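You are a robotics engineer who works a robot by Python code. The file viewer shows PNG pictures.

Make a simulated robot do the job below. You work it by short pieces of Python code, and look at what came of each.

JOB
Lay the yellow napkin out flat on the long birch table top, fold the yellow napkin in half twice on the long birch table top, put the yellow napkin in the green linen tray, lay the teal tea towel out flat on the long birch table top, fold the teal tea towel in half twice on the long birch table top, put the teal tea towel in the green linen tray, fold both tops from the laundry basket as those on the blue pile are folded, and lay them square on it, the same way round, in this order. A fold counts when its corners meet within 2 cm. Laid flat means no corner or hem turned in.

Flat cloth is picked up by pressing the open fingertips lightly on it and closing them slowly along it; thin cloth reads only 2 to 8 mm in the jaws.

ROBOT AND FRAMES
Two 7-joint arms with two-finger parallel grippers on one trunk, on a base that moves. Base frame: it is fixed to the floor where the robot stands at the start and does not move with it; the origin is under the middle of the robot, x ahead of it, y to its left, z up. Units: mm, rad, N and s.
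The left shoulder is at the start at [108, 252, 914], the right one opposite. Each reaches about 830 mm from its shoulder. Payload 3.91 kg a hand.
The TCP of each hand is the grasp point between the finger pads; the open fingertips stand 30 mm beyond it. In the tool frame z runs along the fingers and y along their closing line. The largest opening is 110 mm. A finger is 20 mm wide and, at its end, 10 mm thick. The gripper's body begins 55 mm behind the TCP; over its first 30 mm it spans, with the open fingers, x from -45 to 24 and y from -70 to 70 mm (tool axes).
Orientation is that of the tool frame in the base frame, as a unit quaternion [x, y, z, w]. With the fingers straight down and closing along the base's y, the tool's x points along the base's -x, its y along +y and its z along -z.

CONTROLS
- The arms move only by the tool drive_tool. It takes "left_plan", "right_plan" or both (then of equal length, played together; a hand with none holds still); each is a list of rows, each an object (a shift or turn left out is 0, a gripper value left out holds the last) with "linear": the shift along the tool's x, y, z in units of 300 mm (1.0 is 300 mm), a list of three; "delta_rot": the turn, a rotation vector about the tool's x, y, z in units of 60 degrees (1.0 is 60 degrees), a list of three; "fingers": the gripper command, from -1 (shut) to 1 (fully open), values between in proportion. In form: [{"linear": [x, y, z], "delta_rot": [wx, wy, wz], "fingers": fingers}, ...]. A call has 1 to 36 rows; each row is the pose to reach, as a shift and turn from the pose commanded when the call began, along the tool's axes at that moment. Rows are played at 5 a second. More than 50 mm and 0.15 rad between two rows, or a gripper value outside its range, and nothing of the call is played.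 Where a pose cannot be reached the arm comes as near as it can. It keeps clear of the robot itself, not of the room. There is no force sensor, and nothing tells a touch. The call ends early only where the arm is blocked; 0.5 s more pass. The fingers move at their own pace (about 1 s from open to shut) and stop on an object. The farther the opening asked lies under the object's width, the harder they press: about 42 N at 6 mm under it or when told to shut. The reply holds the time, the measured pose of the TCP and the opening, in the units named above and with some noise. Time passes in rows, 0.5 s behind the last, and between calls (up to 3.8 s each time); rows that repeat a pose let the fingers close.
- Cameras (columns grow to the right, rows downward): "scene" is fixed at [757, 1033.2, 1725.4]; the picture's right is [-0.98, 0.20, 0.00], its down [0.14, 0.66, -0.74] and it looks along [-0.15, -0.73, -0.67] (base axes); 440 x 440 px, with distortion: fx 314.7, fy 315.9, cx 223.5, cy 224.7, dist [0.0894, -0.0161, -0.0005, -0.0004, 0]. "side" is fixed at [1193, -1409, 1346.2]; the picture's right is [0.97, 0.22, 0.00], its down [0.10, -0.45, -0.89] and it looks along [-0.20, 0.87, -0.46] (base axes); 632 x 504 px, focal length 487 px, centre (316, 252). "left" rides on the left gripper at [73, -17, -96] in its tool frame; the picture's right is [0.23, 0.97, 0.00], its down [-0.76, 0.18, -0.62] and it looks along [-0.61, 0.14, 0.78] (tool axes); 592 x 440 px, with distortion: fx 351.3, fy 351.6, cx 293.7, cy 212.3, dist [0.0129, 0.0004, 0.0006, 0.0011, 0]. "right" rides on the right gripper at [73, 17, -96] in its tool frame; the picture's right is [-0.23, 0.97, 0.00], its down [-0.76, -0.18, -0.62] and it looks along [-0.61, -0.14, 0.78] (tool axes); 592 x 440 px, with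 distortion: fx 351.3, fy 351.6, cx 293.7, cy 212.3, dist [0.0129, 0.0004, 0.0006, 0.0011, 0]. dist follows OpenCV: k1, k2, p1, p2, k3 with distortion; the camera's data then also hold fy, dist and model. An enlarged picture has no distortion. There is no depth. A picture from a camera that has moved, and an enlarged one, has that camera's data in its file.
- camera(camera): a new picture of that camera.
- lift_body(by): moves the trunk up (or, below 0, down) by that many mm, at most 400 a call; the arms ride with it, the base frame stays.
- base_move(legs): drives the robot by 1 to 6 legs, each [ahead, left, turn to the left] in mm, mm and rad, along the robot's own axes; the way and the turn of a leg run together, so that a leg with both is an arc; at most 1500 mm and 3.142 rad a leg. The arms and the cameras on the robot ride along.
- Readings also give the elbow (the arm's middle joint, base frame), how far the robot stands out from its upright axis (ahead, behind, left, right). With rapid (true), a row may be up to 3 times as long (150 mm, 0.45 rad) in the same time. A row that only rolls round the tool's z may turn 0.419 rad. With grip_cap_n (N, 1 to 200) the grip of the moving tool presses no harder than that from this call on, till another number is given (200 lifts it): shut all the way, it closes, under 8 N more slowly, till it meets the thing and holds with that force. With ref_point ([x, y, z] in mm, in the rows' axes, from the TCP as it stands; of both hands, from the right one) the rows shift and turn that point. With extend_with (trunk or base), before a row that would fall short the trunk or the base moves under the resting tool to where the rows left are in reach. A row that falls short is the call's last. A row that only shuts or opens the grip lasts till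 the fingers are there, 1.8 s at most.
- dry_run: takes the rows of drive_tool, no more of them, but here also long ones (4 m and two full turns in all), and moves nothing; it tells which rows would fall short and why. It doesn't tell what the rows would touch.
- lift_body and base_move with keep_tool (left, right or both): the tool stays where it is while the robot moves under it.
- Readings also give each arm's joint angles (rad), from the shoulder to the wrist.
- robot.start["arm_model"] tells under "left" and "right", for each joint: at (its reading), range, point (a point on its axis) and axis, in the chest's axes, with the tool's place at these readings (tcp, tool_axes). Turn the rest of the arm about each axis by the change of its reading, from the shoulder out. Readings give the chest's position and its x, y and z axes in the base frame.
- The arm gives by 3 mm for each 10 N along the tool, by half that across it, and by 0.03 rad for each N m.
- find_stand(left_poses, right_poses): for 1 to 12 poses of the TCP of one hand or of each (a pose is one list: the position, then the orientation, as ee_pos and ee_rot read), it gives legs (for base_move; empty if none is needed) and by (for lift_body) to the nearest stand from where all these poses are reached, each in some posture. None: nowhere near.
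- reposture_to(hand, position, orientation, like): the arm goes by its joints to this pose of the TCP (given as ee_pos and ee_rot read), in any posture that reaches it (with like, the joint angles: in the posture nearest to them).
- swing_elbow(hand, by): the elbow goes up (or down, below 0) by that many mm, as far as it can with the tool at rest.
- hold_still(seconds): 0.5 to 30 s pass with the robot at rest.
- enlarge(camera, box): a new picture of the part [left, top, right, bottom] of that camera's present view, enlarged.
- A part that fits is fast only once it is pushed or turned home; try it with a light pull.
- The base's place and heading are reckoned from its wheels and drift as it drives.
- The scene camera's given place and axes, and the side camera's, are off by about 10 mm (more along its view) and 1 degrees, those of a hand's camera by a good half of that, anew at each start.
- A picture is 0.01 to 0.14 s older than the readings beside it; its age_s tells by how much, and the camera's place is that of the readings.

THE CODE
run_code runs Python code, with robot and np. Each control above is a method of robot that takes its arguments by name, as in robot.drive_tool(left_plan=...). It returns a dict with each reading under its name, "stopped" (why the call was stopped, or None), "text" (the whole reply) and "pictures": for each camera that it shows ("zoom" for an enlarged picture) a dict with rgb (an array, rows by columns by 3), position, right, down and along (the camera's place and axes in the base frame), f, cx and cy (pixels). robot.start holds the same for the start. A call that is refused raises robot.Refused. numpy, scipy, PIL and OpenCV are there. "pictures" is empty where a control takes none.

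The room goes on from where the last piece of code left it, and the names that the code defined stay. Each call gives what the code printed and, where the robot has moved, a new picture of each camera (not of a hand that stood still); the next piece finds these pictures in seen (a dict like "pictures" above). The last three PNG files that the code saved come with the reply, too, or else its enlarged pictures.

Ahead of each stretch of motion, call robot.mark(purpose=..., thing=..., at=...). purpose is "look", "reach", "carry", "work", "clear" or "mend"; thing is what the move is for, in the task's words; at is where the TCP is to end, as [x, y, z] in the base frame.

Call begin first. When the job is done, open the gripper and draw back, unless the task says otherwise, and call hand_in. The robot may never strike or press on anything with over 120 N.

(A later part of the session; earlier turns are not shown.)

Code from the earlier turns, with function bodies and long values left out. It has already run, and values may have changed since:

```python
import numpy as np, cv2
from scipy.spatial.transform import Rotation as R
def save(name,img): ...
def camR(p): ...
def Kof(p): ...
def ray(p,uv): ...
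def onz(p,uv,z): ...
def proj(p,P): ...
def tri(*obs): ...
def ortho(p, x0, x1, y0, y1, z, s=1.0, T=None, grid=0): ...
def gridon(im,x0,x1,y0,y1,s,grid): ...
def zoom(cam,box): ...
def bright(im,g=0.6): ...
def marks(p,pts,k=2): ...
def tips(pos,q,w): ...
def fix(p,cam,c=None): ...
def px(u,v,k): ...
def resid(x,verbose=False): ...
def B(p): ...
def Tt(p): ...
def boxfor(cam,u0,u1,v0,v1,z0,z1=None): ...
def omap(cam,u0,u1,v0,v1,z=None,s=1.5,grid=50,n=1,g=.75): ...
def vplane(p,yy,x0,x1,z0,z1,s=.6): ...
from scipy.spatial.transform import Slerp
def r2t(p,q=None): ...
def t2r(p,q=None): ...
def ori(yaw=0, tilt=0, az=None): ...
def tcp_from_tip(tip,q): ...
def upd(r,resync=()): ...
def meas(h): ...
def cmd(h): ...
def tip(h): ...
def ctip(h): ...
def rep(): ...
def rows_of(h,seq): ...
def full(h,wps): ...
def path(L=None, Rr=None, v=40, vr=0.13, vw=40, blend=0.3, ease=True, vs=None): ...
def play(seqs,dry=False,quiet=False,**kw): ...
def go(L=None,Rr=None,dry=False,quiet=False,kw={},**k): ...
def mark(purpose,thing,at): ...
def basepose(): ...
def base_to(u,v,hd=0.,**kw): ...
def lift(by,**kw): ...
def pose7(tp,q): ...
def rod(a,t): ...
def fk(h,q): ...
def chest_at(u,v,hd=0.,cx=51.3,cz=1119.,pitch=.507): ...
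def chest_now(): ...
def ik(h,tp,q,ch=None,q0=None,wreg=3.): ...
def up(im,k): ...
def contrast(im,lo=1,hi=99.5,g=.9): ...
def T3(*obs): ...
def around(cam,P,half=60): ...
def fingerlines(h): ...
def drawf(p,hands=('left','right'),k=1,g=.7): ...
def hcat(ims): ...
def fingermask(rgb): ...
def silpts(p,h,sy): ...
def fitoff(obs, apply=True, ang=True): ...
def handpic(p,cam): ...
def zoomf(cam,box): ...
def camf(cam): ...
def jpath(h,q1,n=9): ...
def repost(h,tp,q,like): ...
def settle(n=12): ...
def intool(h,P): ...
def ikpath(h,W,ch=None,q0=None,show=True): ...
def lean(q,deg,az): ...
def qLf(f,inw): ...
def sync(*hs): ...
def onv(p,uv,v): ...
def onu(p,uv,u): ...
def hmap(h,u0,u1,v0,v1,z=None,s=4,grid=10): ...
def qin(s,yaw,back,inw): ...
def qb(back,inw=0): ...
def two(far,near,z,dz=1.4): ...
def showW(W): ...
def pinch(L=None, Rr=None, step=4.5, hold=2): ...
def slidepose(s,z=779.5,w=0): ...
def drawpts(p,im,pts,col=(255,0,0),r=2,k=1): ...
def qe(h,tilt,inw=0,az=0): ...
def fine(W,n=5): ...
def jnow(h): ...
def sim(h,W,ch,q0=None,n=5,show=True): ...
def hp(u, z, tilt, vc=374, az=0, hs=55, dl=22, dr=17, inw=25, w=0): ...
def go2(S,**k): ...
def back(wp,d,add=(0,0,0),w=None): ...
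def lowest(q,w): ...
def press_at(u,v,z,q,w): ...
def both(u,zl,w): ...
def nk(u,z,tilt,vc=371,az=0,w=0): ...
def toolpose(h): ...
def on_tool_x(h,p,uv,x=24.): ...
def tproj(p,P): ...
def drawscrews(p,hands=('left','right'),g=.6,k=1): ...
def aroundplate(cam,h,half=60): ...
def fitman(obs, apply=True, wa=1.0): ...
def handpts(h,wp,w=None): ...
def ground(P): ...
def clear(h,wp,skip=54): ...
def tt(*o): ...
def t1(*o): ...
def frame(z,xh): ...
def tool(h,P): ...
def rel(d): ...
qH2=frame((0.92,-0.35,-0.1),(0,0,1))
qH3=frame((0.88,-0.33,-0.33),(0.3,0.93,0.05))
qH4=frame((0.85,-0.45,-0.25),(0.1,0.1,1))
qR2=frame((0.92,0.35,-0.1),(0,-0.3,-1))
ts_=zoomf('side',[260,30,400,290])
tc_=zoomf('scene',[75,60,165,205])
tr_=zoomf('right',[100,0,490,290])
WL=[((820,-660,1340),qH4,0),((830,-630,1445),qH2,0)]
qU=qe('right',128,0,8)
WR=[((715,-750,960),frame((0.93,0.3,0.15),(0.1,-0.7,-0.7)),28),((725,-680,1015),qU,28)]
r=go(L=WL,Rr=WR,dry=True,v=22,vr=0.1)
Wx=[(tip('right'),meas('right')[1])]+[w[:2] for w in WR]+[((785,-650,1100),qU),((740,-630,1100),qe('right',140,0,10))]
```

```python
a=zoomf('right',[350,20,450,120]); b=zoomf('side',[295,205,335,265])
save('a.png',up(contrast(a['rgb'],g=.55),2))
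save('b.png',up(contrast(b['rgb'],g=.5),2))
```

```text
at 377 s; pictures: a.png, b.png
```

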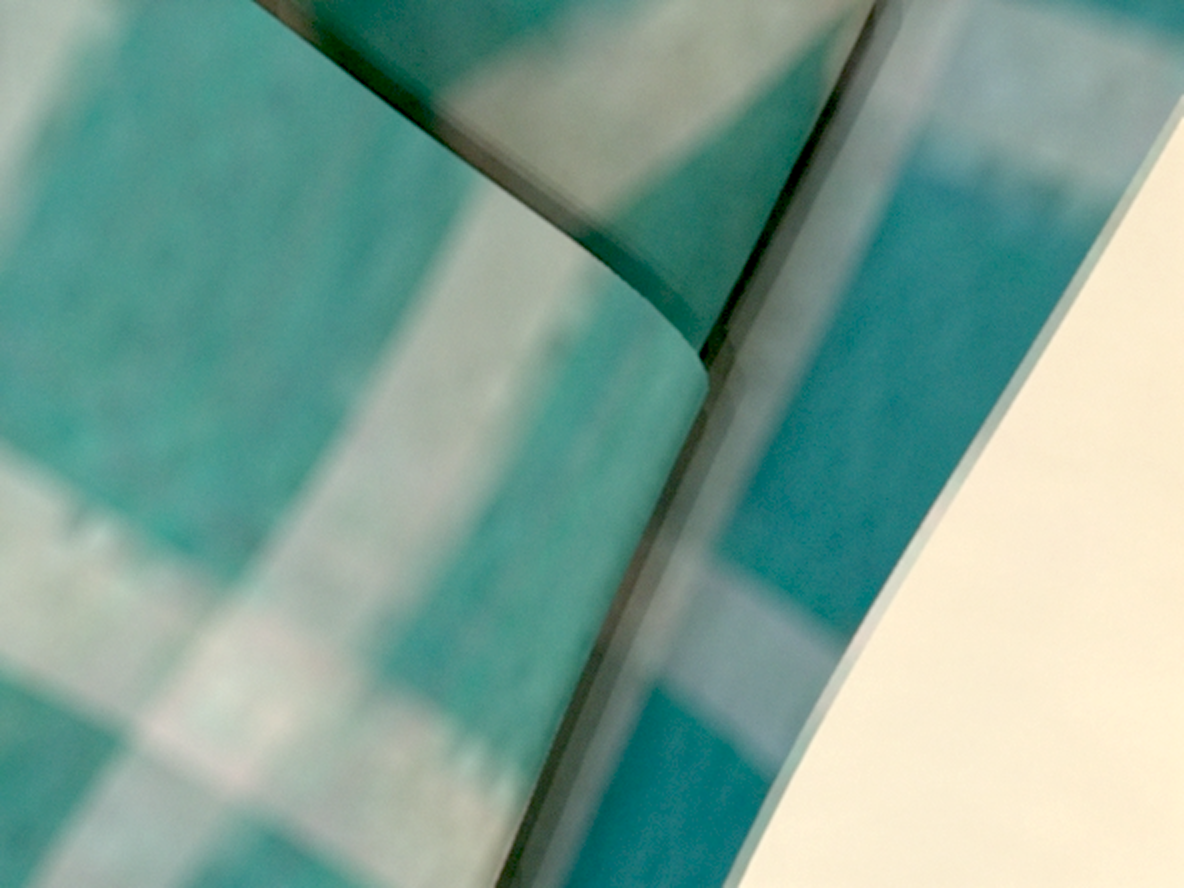

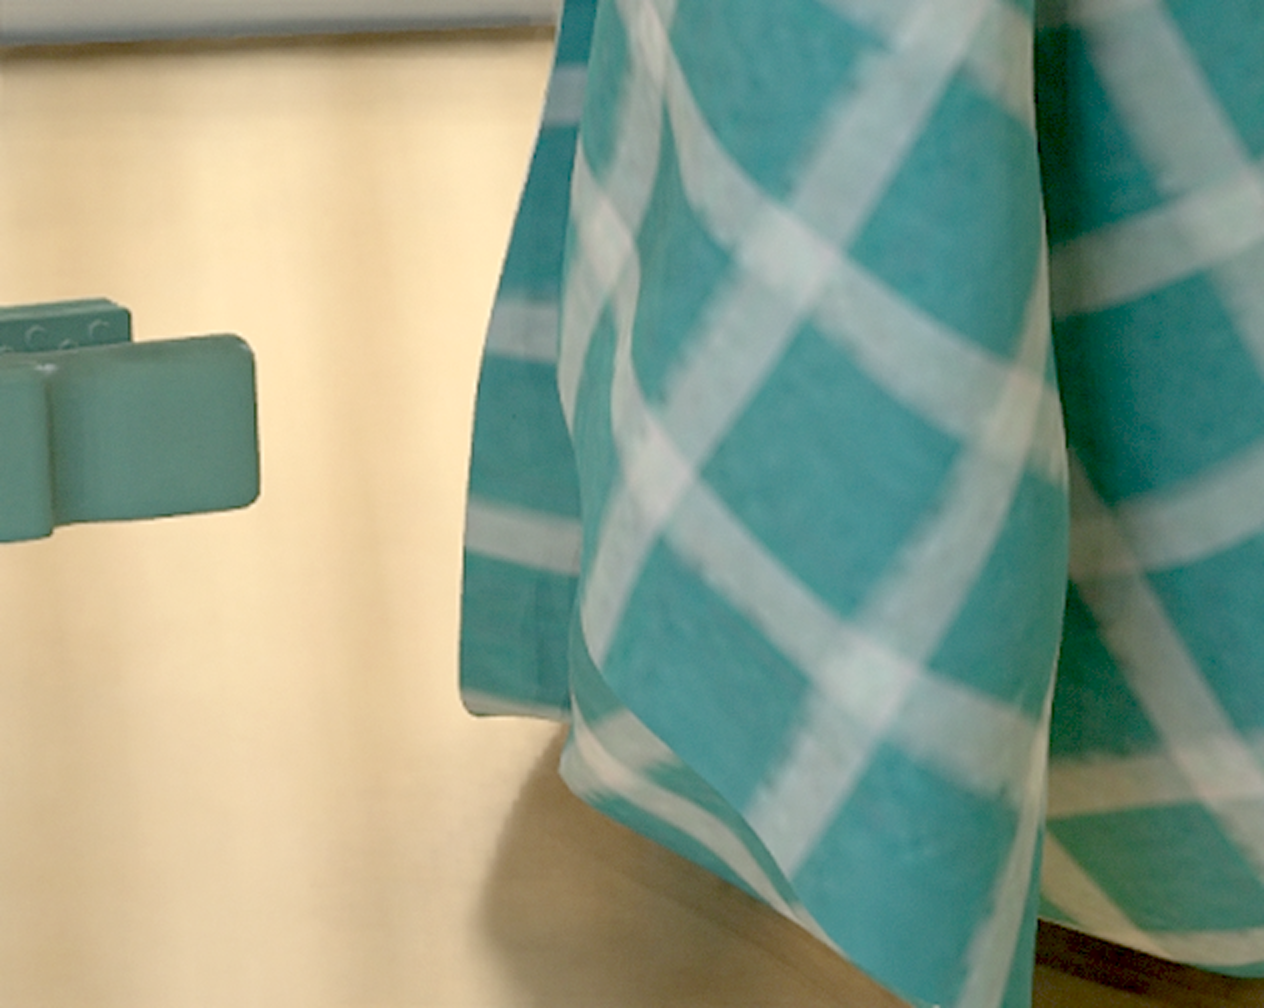

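```python
WL=[((890,-670,1370),qH4,0),((965,-610,1440),qH2,0),((955,-608,1420),qH2,0),((860,-600,1330),qH2,0),((765,-595,1240),qH2,0)]
qR3=frame((0.97,0.2,-0.08),(0,-0.35,-1))
WR=[((705,-780,928),qR2,28),((690,-750,928),qR2,28),((685,-740,928),qR3,28),((675,-700,925),qR3,28),((668,-660,922),qR3,28)]
r=go(L=WL,Rr=WR,dry=True,v=22,vr=0.1); print(r['text'][:500])
sim('right',[(tip('right'),meas('right')[1])]+[w[:2] for w in WR],chest_now()); print([clear('right',w) for w in WR])
if 'every row' in r['text']:
    mark('work','teal tea towel',WL[-1][0])
    go(L=WL,Rr=WR,v=22,vr=0.1,quiet=True); rep()
```

```text
dry 28 rows: every row is in reach
every row is in reach
r [ 712. -794.  928.] [ 0.63  1.16 -1.23  2.36 -1.03 -0.87  1.54] 0.0 [  397. -1143.  1050.]
r [ 705. -780.  928.] [ 0.62  1.12 -1.25  2.38 -1.03 -0.91  1.48] 0.0 [  399. -1136.  1037.]
r [ 690. -750.  928.] [ 0.6   1.02 -1.28  2.4  -1.02 -0.97  1.37] 0.0 [  401. -1118.  1011.]
r [ 685. -740.  928.] [ 0.57  0.87 -1.32  2.39 -1.06 -1.19  1.2 ] 0.0 [  405. -1085.   971.]
r [ 675. -700.  925.] [ 0.56  0.73 -1.35  2.35 -1.08 -1.24  1.11] 0.0 [  408. -1048.   940.]
r [ 668. -660.  922.] [ 0.56  0.59 -1.38  2.3  -1.11 -1.28  1.03] 0.0 [  411. -1009.   914.]
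[(131.7, 37.1, array([ 558., -868.,  849.])), (131.7, 52.9, array([ 576., -784.,  833.])), (130.5, 50.1, array([ 571., -761.,  830.])), (127.5, 47.1, array([ 561., -721.,  827.])), (124.5, 44.1, array([ 554., -681.,  824.]))]
l tip [ 763.9 -593.2 1238.2] err [-1.   2.  -1.8] 0.007 w 1.3 j [ 2.38  0.46 -1.74  2.42  0.4  -1.49 -1.3 ] el [ 620. -223. 1334.]
r tip [ 665.9 -658.9  922.2] err [-2.   1.   0.3] 0.005 w 27.6 j [ 0.54  0.59 -1.37  2.3  -1.11 -1.27  1.03] el [  409. -1009.   914.]
at 383 s; pictures: scene, right, left, side
```

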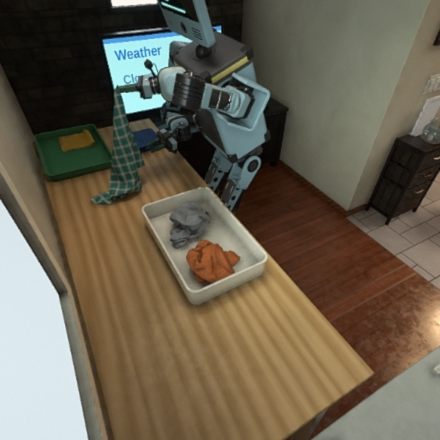

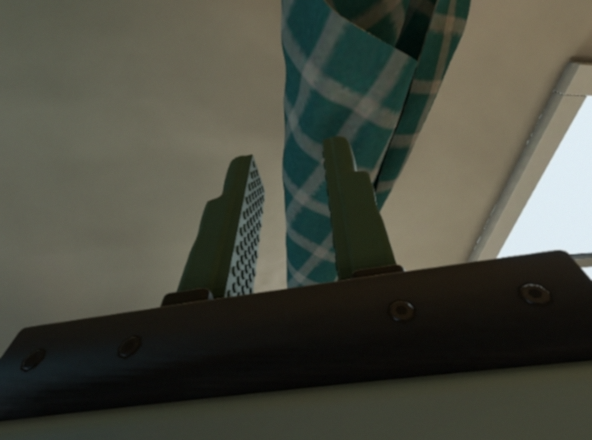

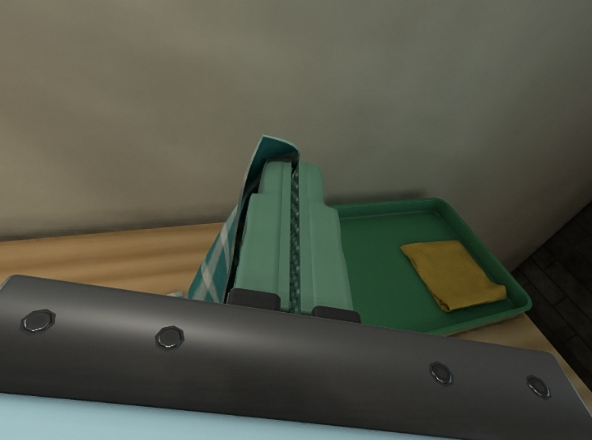

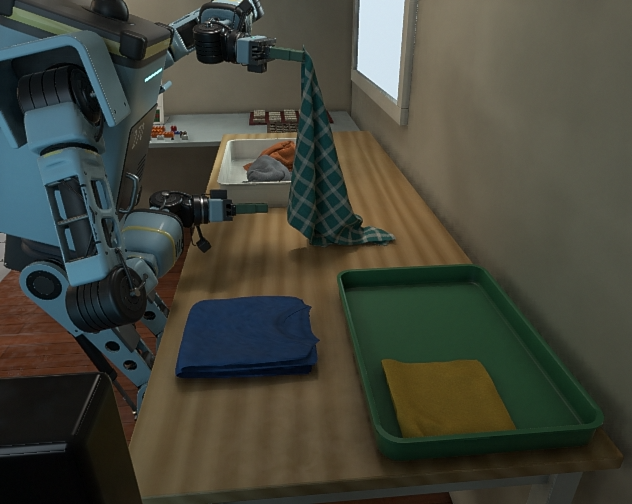

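```python
ts_=zoomf('side',[260,30,410,290]); tc_=zoomf('scene',[75,60,175,215]); tr_=zoomf('right',[100,0,490,290])
save('a.png',up(contrast(ts_['rgb'],g=.6),2))
save('b.png',up(contrast(tc_['rgb'],g=.6),2))
save('c.png',up(contrast(tr_['rgb'],g=.6),2))
```

```text
at 386 s; pictures: a.png, b.png, c.png
```

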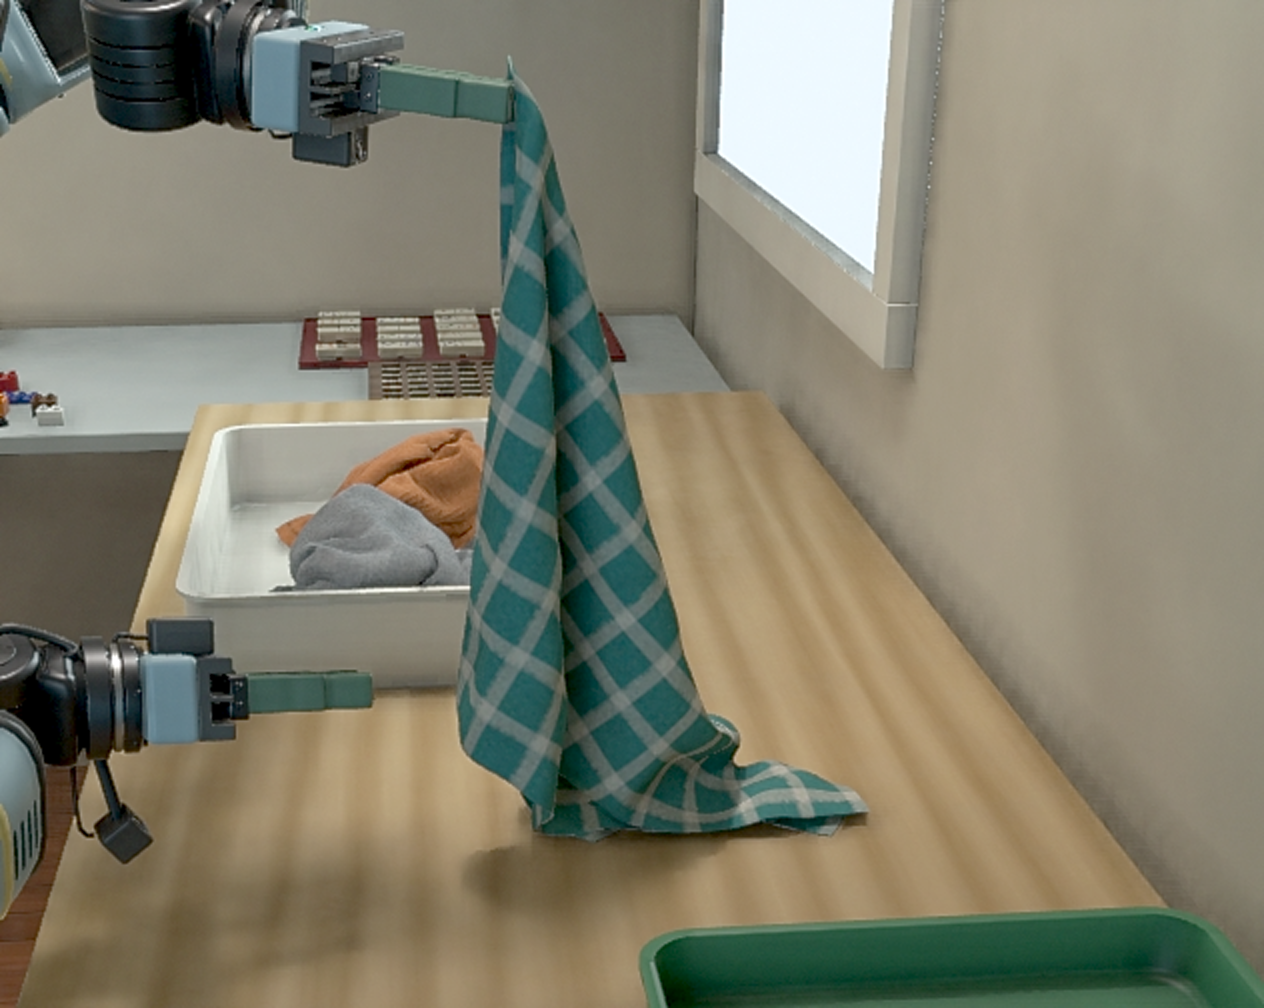

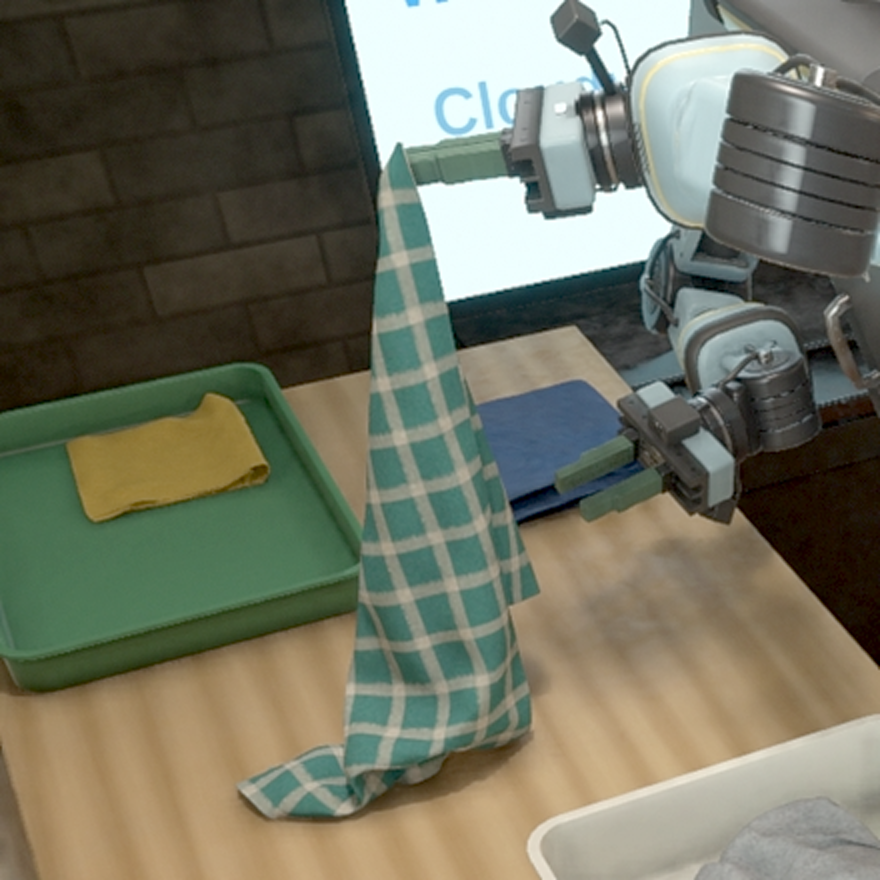

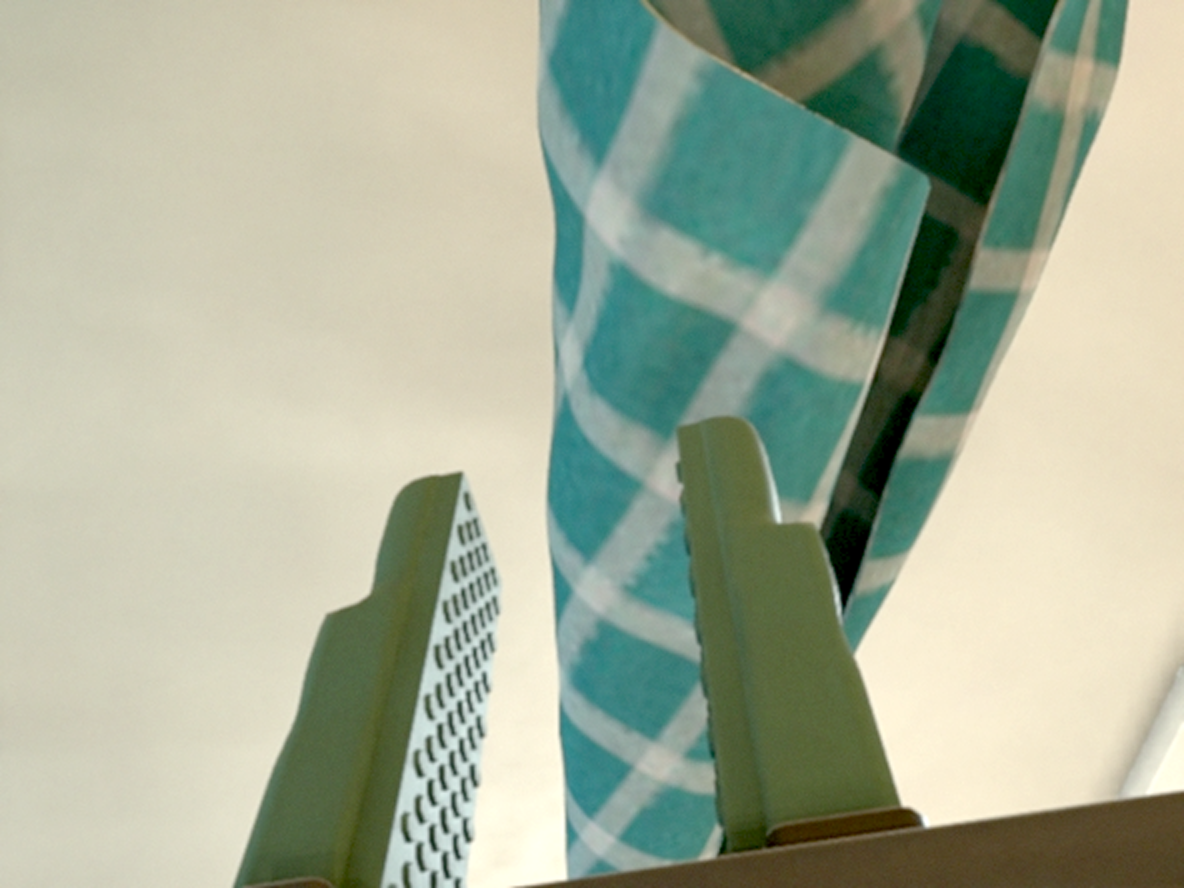

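```python
WL=[((790,-595,1385),qH2,0)]
qU=qe('right',128,0,5)
WR=[((678,-650,955),frame((0.96,0.15,0.25),(0.1,-0.75,-0.65)),34),((700,-628,995),qU,40)]
r=go(L=WL,Rr=WR,dry=True,v=16,vr=0.12); print(r['text'][:500])
sim('right',[(tip('right'),meas('right')[1])]+[w[:2] for w in WR],chest_now()); print([clear('right',w) for w in WR])
if 'every row' in r['text']:
    mark('reach','teal tea towel',(770,-600,1045))
    go(L=WL,Rr=WR,v=16,vr=0.12,quiet=True); rep()
```

```text
Traceback (most recent call last):
  File "code174", line 4, in <module>
    r=go(L=WL,Rr=WR,dry=True,v=16,vr=0.12); print(r['text'][:500])
ValueError: Expected number of rotations to be equal to number of timestamps given, got 3 rotations and 2 timestamps.
at 386 s; pictures: none, as the robot has not moved
```

```python
ts_=zoomf('side',[270,110,350,210]); tc_=zoomf('scene',[105,120,150,165]); tr_=camf('right')
save('a.png',up(contrast(ts_['rgb'],g=.6),2))
save('b.png',up(contrast(tc_['rgb'],g=.6),2))
save('c.png',up(contrast(tr_['rgb'],g=.6),2))
```

```text
at 386 s; pictures: a.png, b.png, c.png
```

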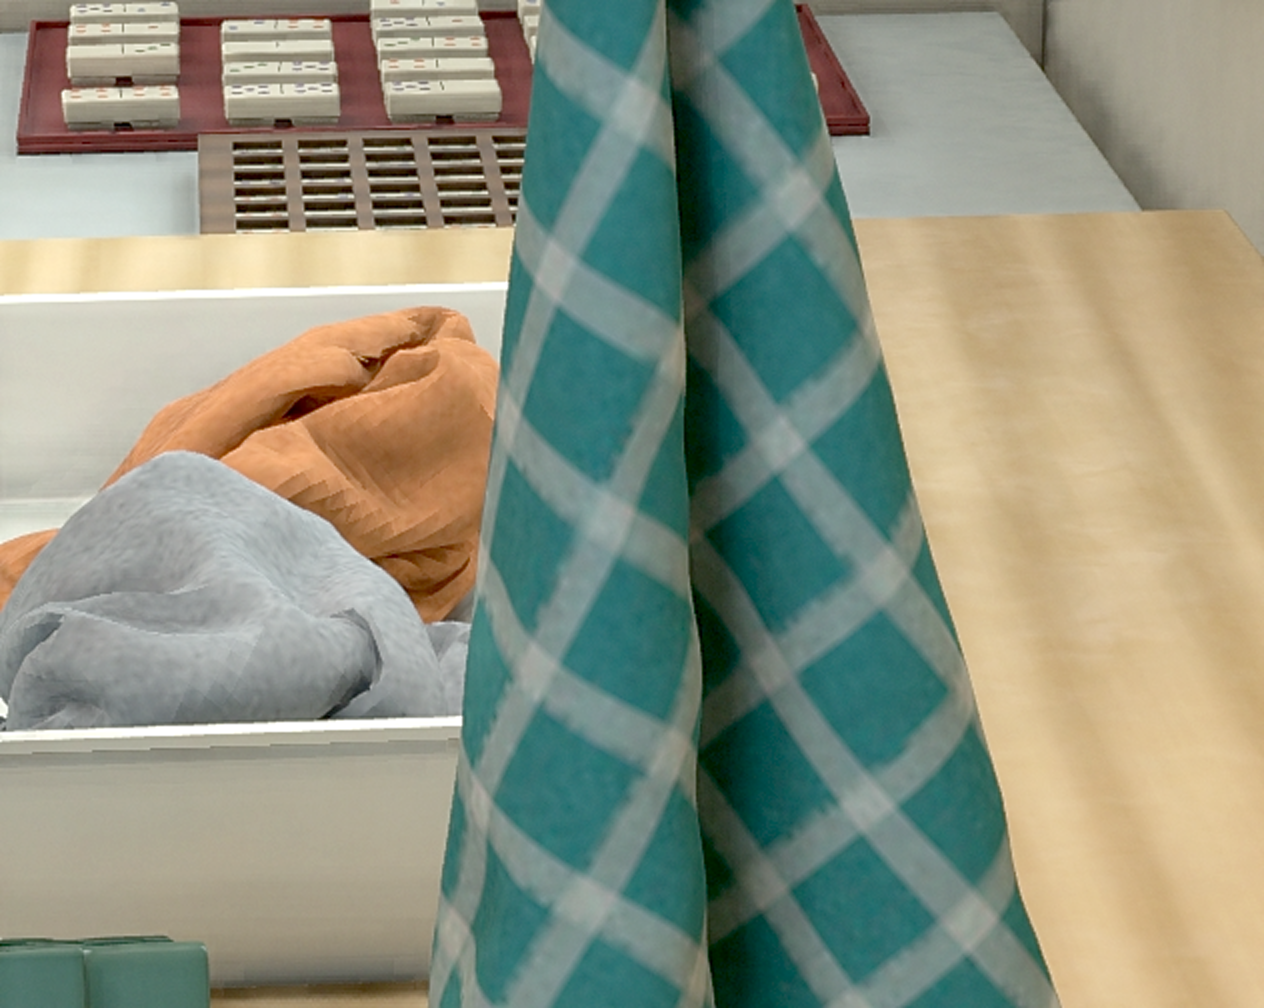

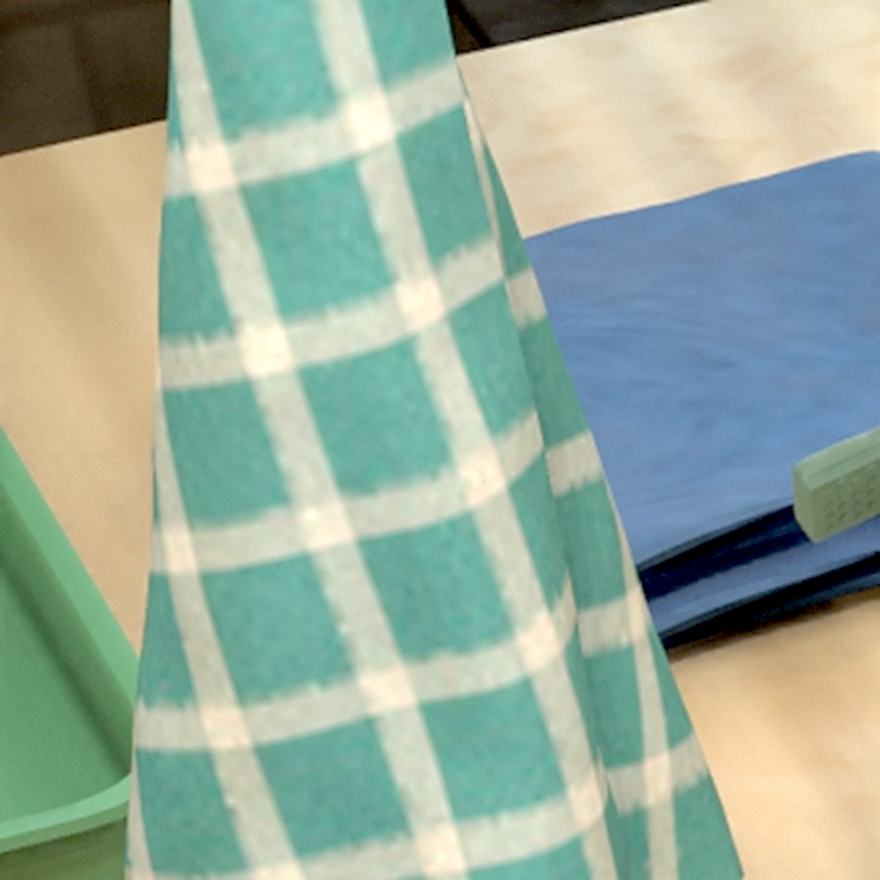

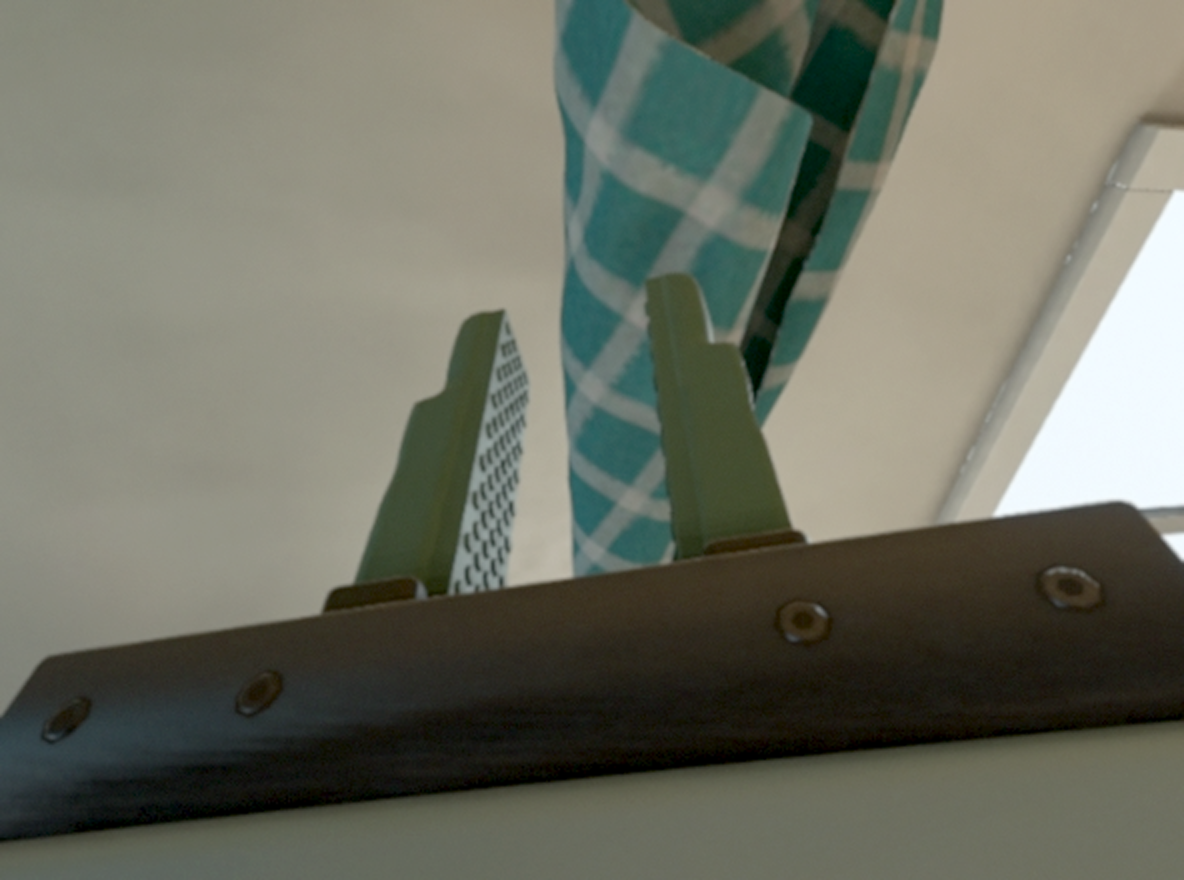

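```python
WL=[((778,-595,1315),qH2,0),((790,-595,1385),qH2,0)]
r=go(L=WL,Rr=WR,dry=True,v=16,vr=0.12); print(r['text'][:500])
sim('right',[(tip('right'),meas('right')[1])]+[w[:2] for w in WR],chest_now()); print([clear('right',w) for w in WR])
if 'every row' in r['text']:
    mark('reach','teal tea towel',(770,-600,1045))
    go(L=WL,Rr=WR,v=16,vr=0.12,quiet=True); rep()
```

```text
dry 14 rows: every row is in reach
every row is in reach
r [ 666. -659.  922.] [ 0.54  0.58 -1.37  2.3  -1.11 -1.27  1.02] 0.0 [  407. -1008.   913.]
r [ 678. -650.  955.] [ 0.56  0.51 -1.38  2.12 -1.5  -1.26  0.69] 0.0 [ 414. -987.  904.]
r [ 700. -628.  995.] [ 0.64  0.36 -1.34  1.82 -1.89 -1.33  0.22] 0.0 [ 445. -938.  895.]
[(142.1, 45.5, array([ 556., -723.,  826.])), (175.7, 9.1, array([ 514., -594.,  789.]))]
l tip [ 788.9 -591.8 1385.4] err [-1.1  3.2  0.4] 0.005 w 1.3 j [ 2.6   0.52 -1.54  2.14  0.8  -1.25 -1.59] el [ 577. -208. 1393.]
r tip [ 698.4 -627.3  995.3] err [-1.7  0.8  0.4] 0.005 w 39.9 j [ 0.72  0.37 -1.44  1.84 -1.83 -1.41  0.19] el [ 467. -945.  902.]
at 390 s; pictures: scene, right, left, side
```

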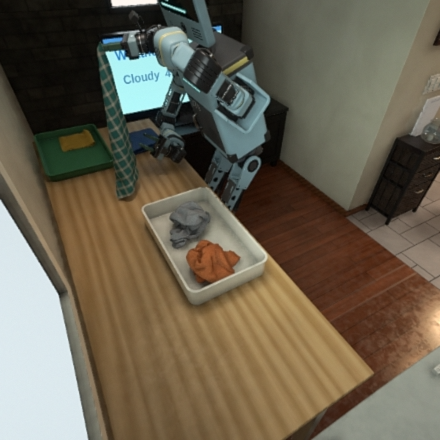

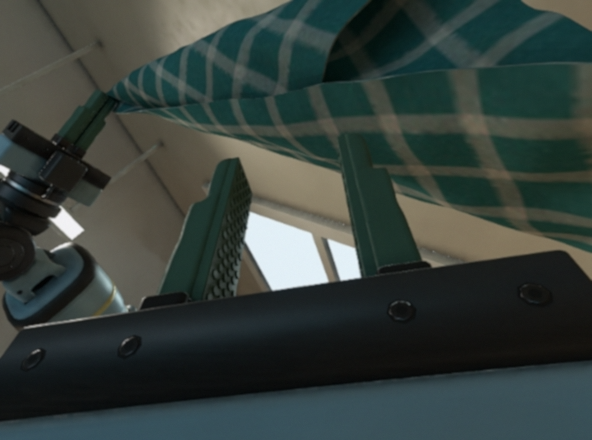

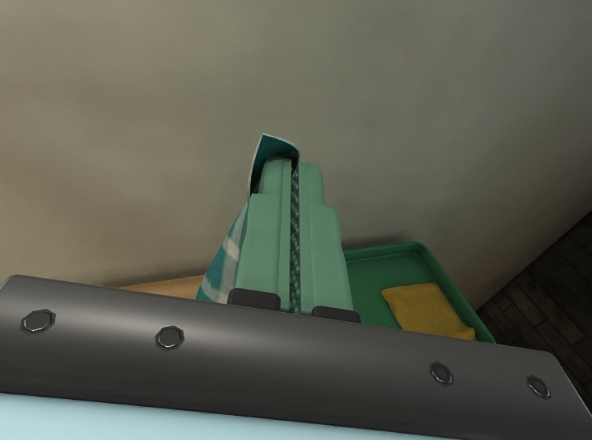

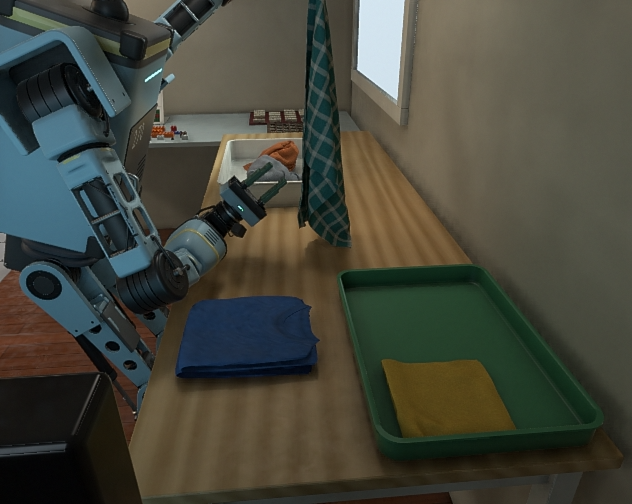

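```python
ts_=zoomf('side',[285,110,355,200]); tr_=zoomf('right',[230,0,470,180])
save('a.png',up(contrast(ts_['rgb'],g=.55),2))
save('c.png',up(contrast(tr_['rgb'],g=.55),2))
```

```text
at 394 s; pictures: a.png, c.png
```

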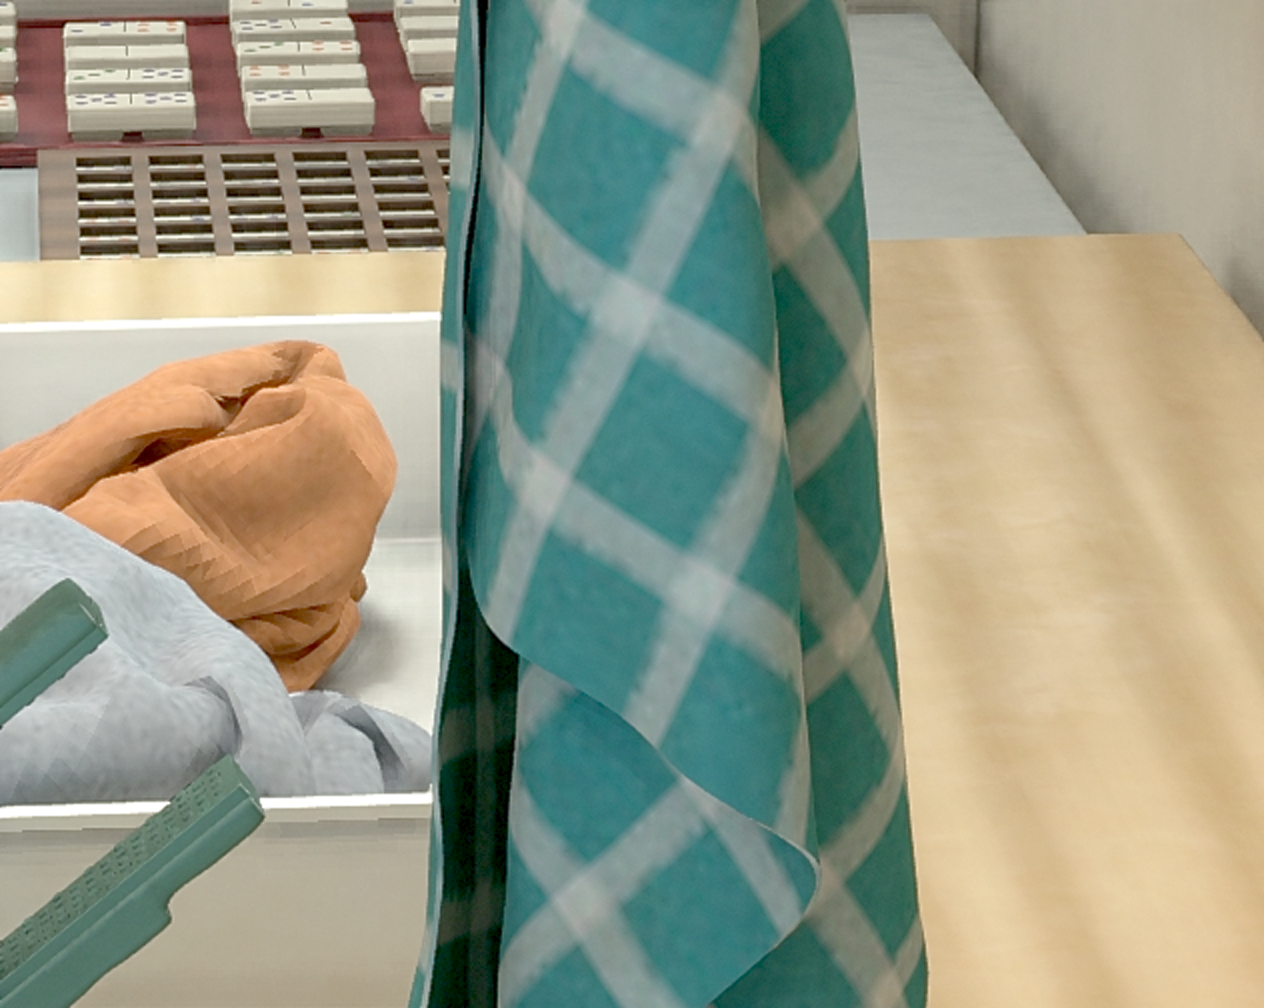

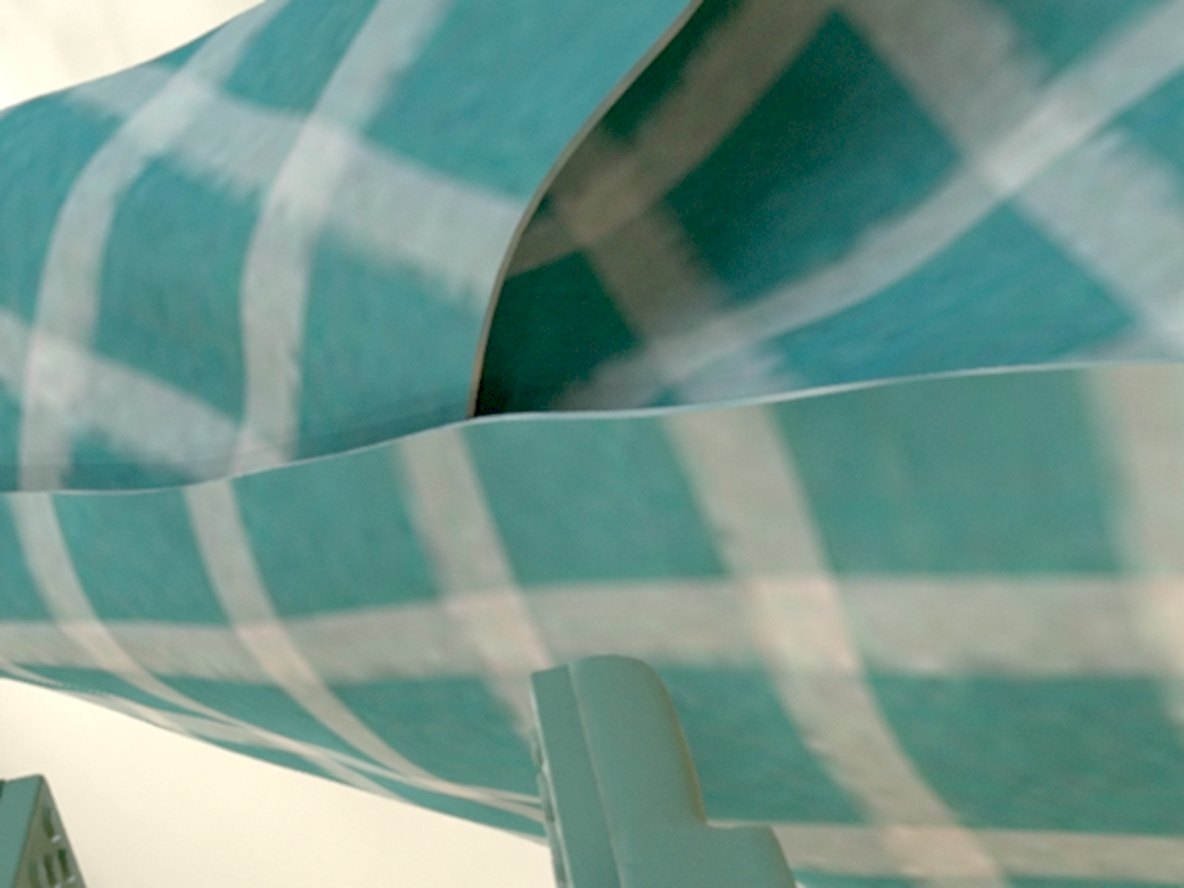

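```python
print('s3a',tt((ts_,489,622),(tr_,493,305)))
print('s3b',tt((ts_,516,651),(tr_,532,208)))
print('cross3',tt((ts_,535,488),(tr_,300,165)))
print('cross3b',tt((ts_,622,305),(tr_,160,115)))
print('mid34',tt((ts_,590,697),(tr_,660,45)))
print('H2',tt((ts_,446,655),(tr_,430,428)),tt((ts_,440,770),(tr_,720,408)))
print('inner cross',tt((ts_,590,905),(tr_,1020,160)),tt((ts_,535,690),(tr_,690,350)),tt((ts_,715,800),(tr_,850,-10)))
```

```text
s3a (array([ 765. , -643.6, 1013.7]), array([0.8, 0.8]))
s3b (array([ 769.8, -651.3, 1010. ]), array([0.9, 0.9]))
cross3 (array([ 774.2, -654.9, 1043.6]), array([0.1, 0.1]))
cross3b (array([ 791.5, -656.1, 1079.8]), array([0.2, 0.2]))
mid34 (array([ 784.3, -660.2, 1002.4]), array([0.4, 0.4]))
H2 (array([ 752.8, -639.6, 1009.5]), array([5.8, 5.8])) (array([ 754.3, -639.2,  982. ]), array([1.8, 1.8]))
inner cross (array([ 782.2, -651.2,  960.6]), array([6.4, 6.4])) (array([ 774.6, -634.6,  996.7]), array([1.5, 1.5])) (array([ 806.3, -659.9,  985.9]), array([7.1, 7.1]))
at 394 s; pictures: none, as the robot has not moved
```

```python
unit=lambda a:np.array(a,float)/np.linalg.norm(a)
H=np.array([773.5,-654,1008.]); tg=unit((0.70,-0.6,-0.38)); upc=unit((0.2,-0.22,0.95)); upc=unit(upc-tg*(upc@tg)); nin=-np.cross(tg,upc); print(nin,upc)
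zt=np.cos(np.radians(42))*upc+np.sin(np.radians(42))*nin; qG=frame(zt,tg); yl=qG.apply([0,1,0]); print(zt,yl)
def gp(s,off=-11,w=30): return (H+off*yl+s*zt,qG,w)
WR=[((715,-675,985),Slerp([0,1],R.concatenate([meas('right')[1],qG]))(0.6),32),gp(-22)]
r=go(Rr=WR+[gp(24)],dry=True,vr=0.12); print(r['text'][:300])
sim('right',[(tip('right'),meas('right')[1])]+[w[:2] for w in WR],chest_now()); print([clear('right',w) for w in WR])
```

```text
[0.66110314 0.74950647 0.03439031] [ 0.26492109 -0.27606648  0.92390698]
[0.63923908 0.29636034 0.7096083 ] [ 0.31402857  0.74171639 -0.59265746]
dry 10 rows: every row is in reach
every row is in reach
r [ 698. -627.  995.] [ 0.72  0.37 -1.44  1.83 -1.83 -1.41  0.19] 0.0 [ 465. -941.  903.]
r [ 715. -675.  985.] [ 0.76  0.57 -1.41  1.83 -1.92 -1.31  0.89] 0.0 [  466. -1005.   931.]
r [ 756. -669.  999.] [ 0.84  0.55 -1.37  1.72 -1.98 -1.24  1.36] 0.0 [ 492. -999.  941.]
[(167.3, -21.2, array([ 570., -752.,  759.])), (182.2, -21.7, array([ 634., -742.,  759.]))]
at 395 s; pictures: scene, side
```

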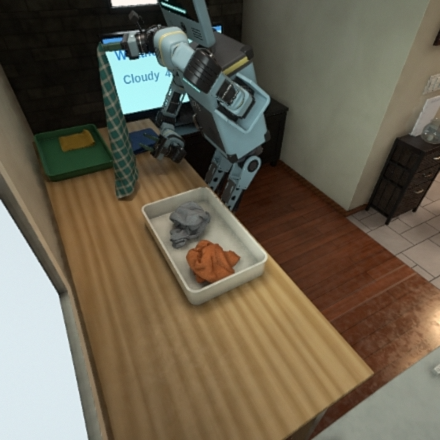

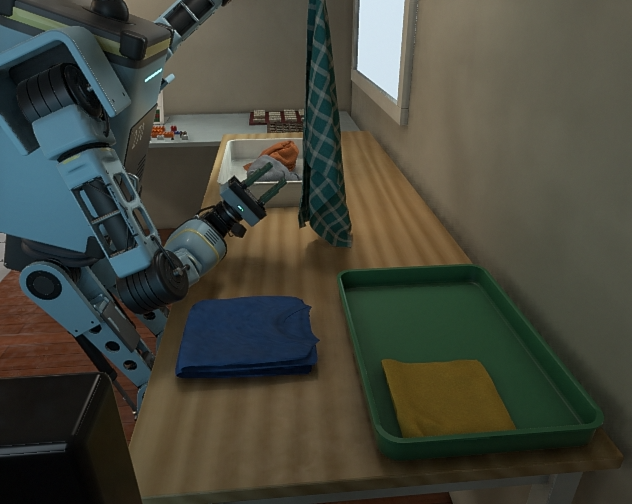

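```python
H=H+[0,0,45]
t=np.array(ctip('left'))
WL=[(t+[0,0,25],qH2,0),(t+[0,0,45],qH2,0)]
WR=[((712,-675,1028),Slerp([0,1],R.concatenate([meas('right')[1],qG]))(0.6),32),gp(-32)]
print([clear('right',w) for w in WR])
mark('reach','teal tea towel',gp(24)[0])
go(L=WL,Rr=WR,vr=0.12,quiet=True); rep()
```

```text
[(210.3, 21.8, array([ 567., -752.,  802.])), (220.1, 16.2, array([ 628., -745.,  797.]))]
l tip [ 787.9 -591.5 1430.1] err [-2.   3.6  0.1] 0.007 w 1.3 j [ 2.66  0.51 -1.51  2.04  0.91 -1.22 -1.68] el [ 562. -211. 1412.]
r tip [ 748.6 -671.8 1038.1] err [-1.  -0.2  1.3] 0.003 w 29.8 j [ 0.97  0.62 -1.49  1.86 -1.84 -1.28  1.24] el [  516. -1014.   968.]
at 398 s; pictures: scene, right, left, side
```

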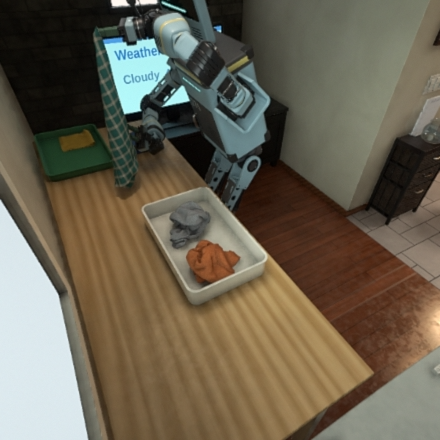

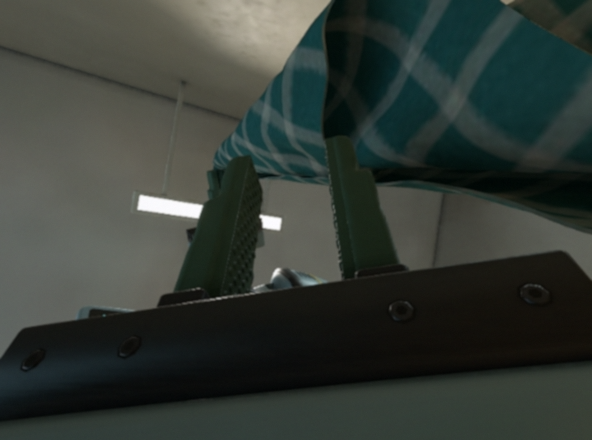

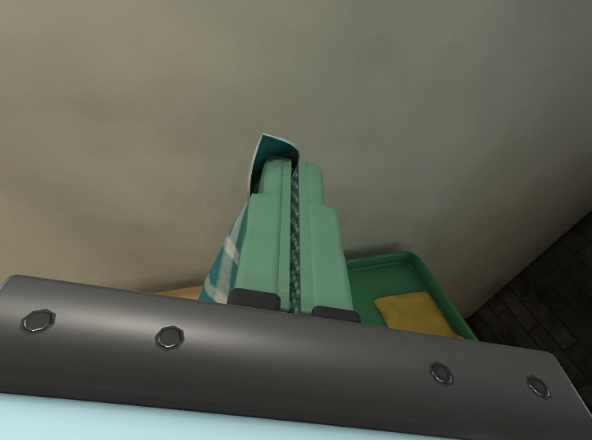

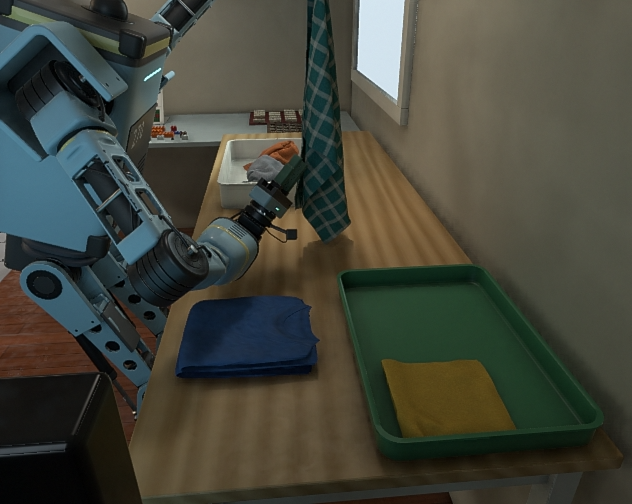

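```python
ts_=zoomf('side',[285,100,355,190]); tr_=zoomf('right',[190,0,470,210])
save('a.png',up(contrast(ts_['rgb'],g=.55),2))
save('c.png',up(contrast(tr_['rgb'],g=.55),2))
```

```text
at 398 s; pictures: a.png, c.png
```

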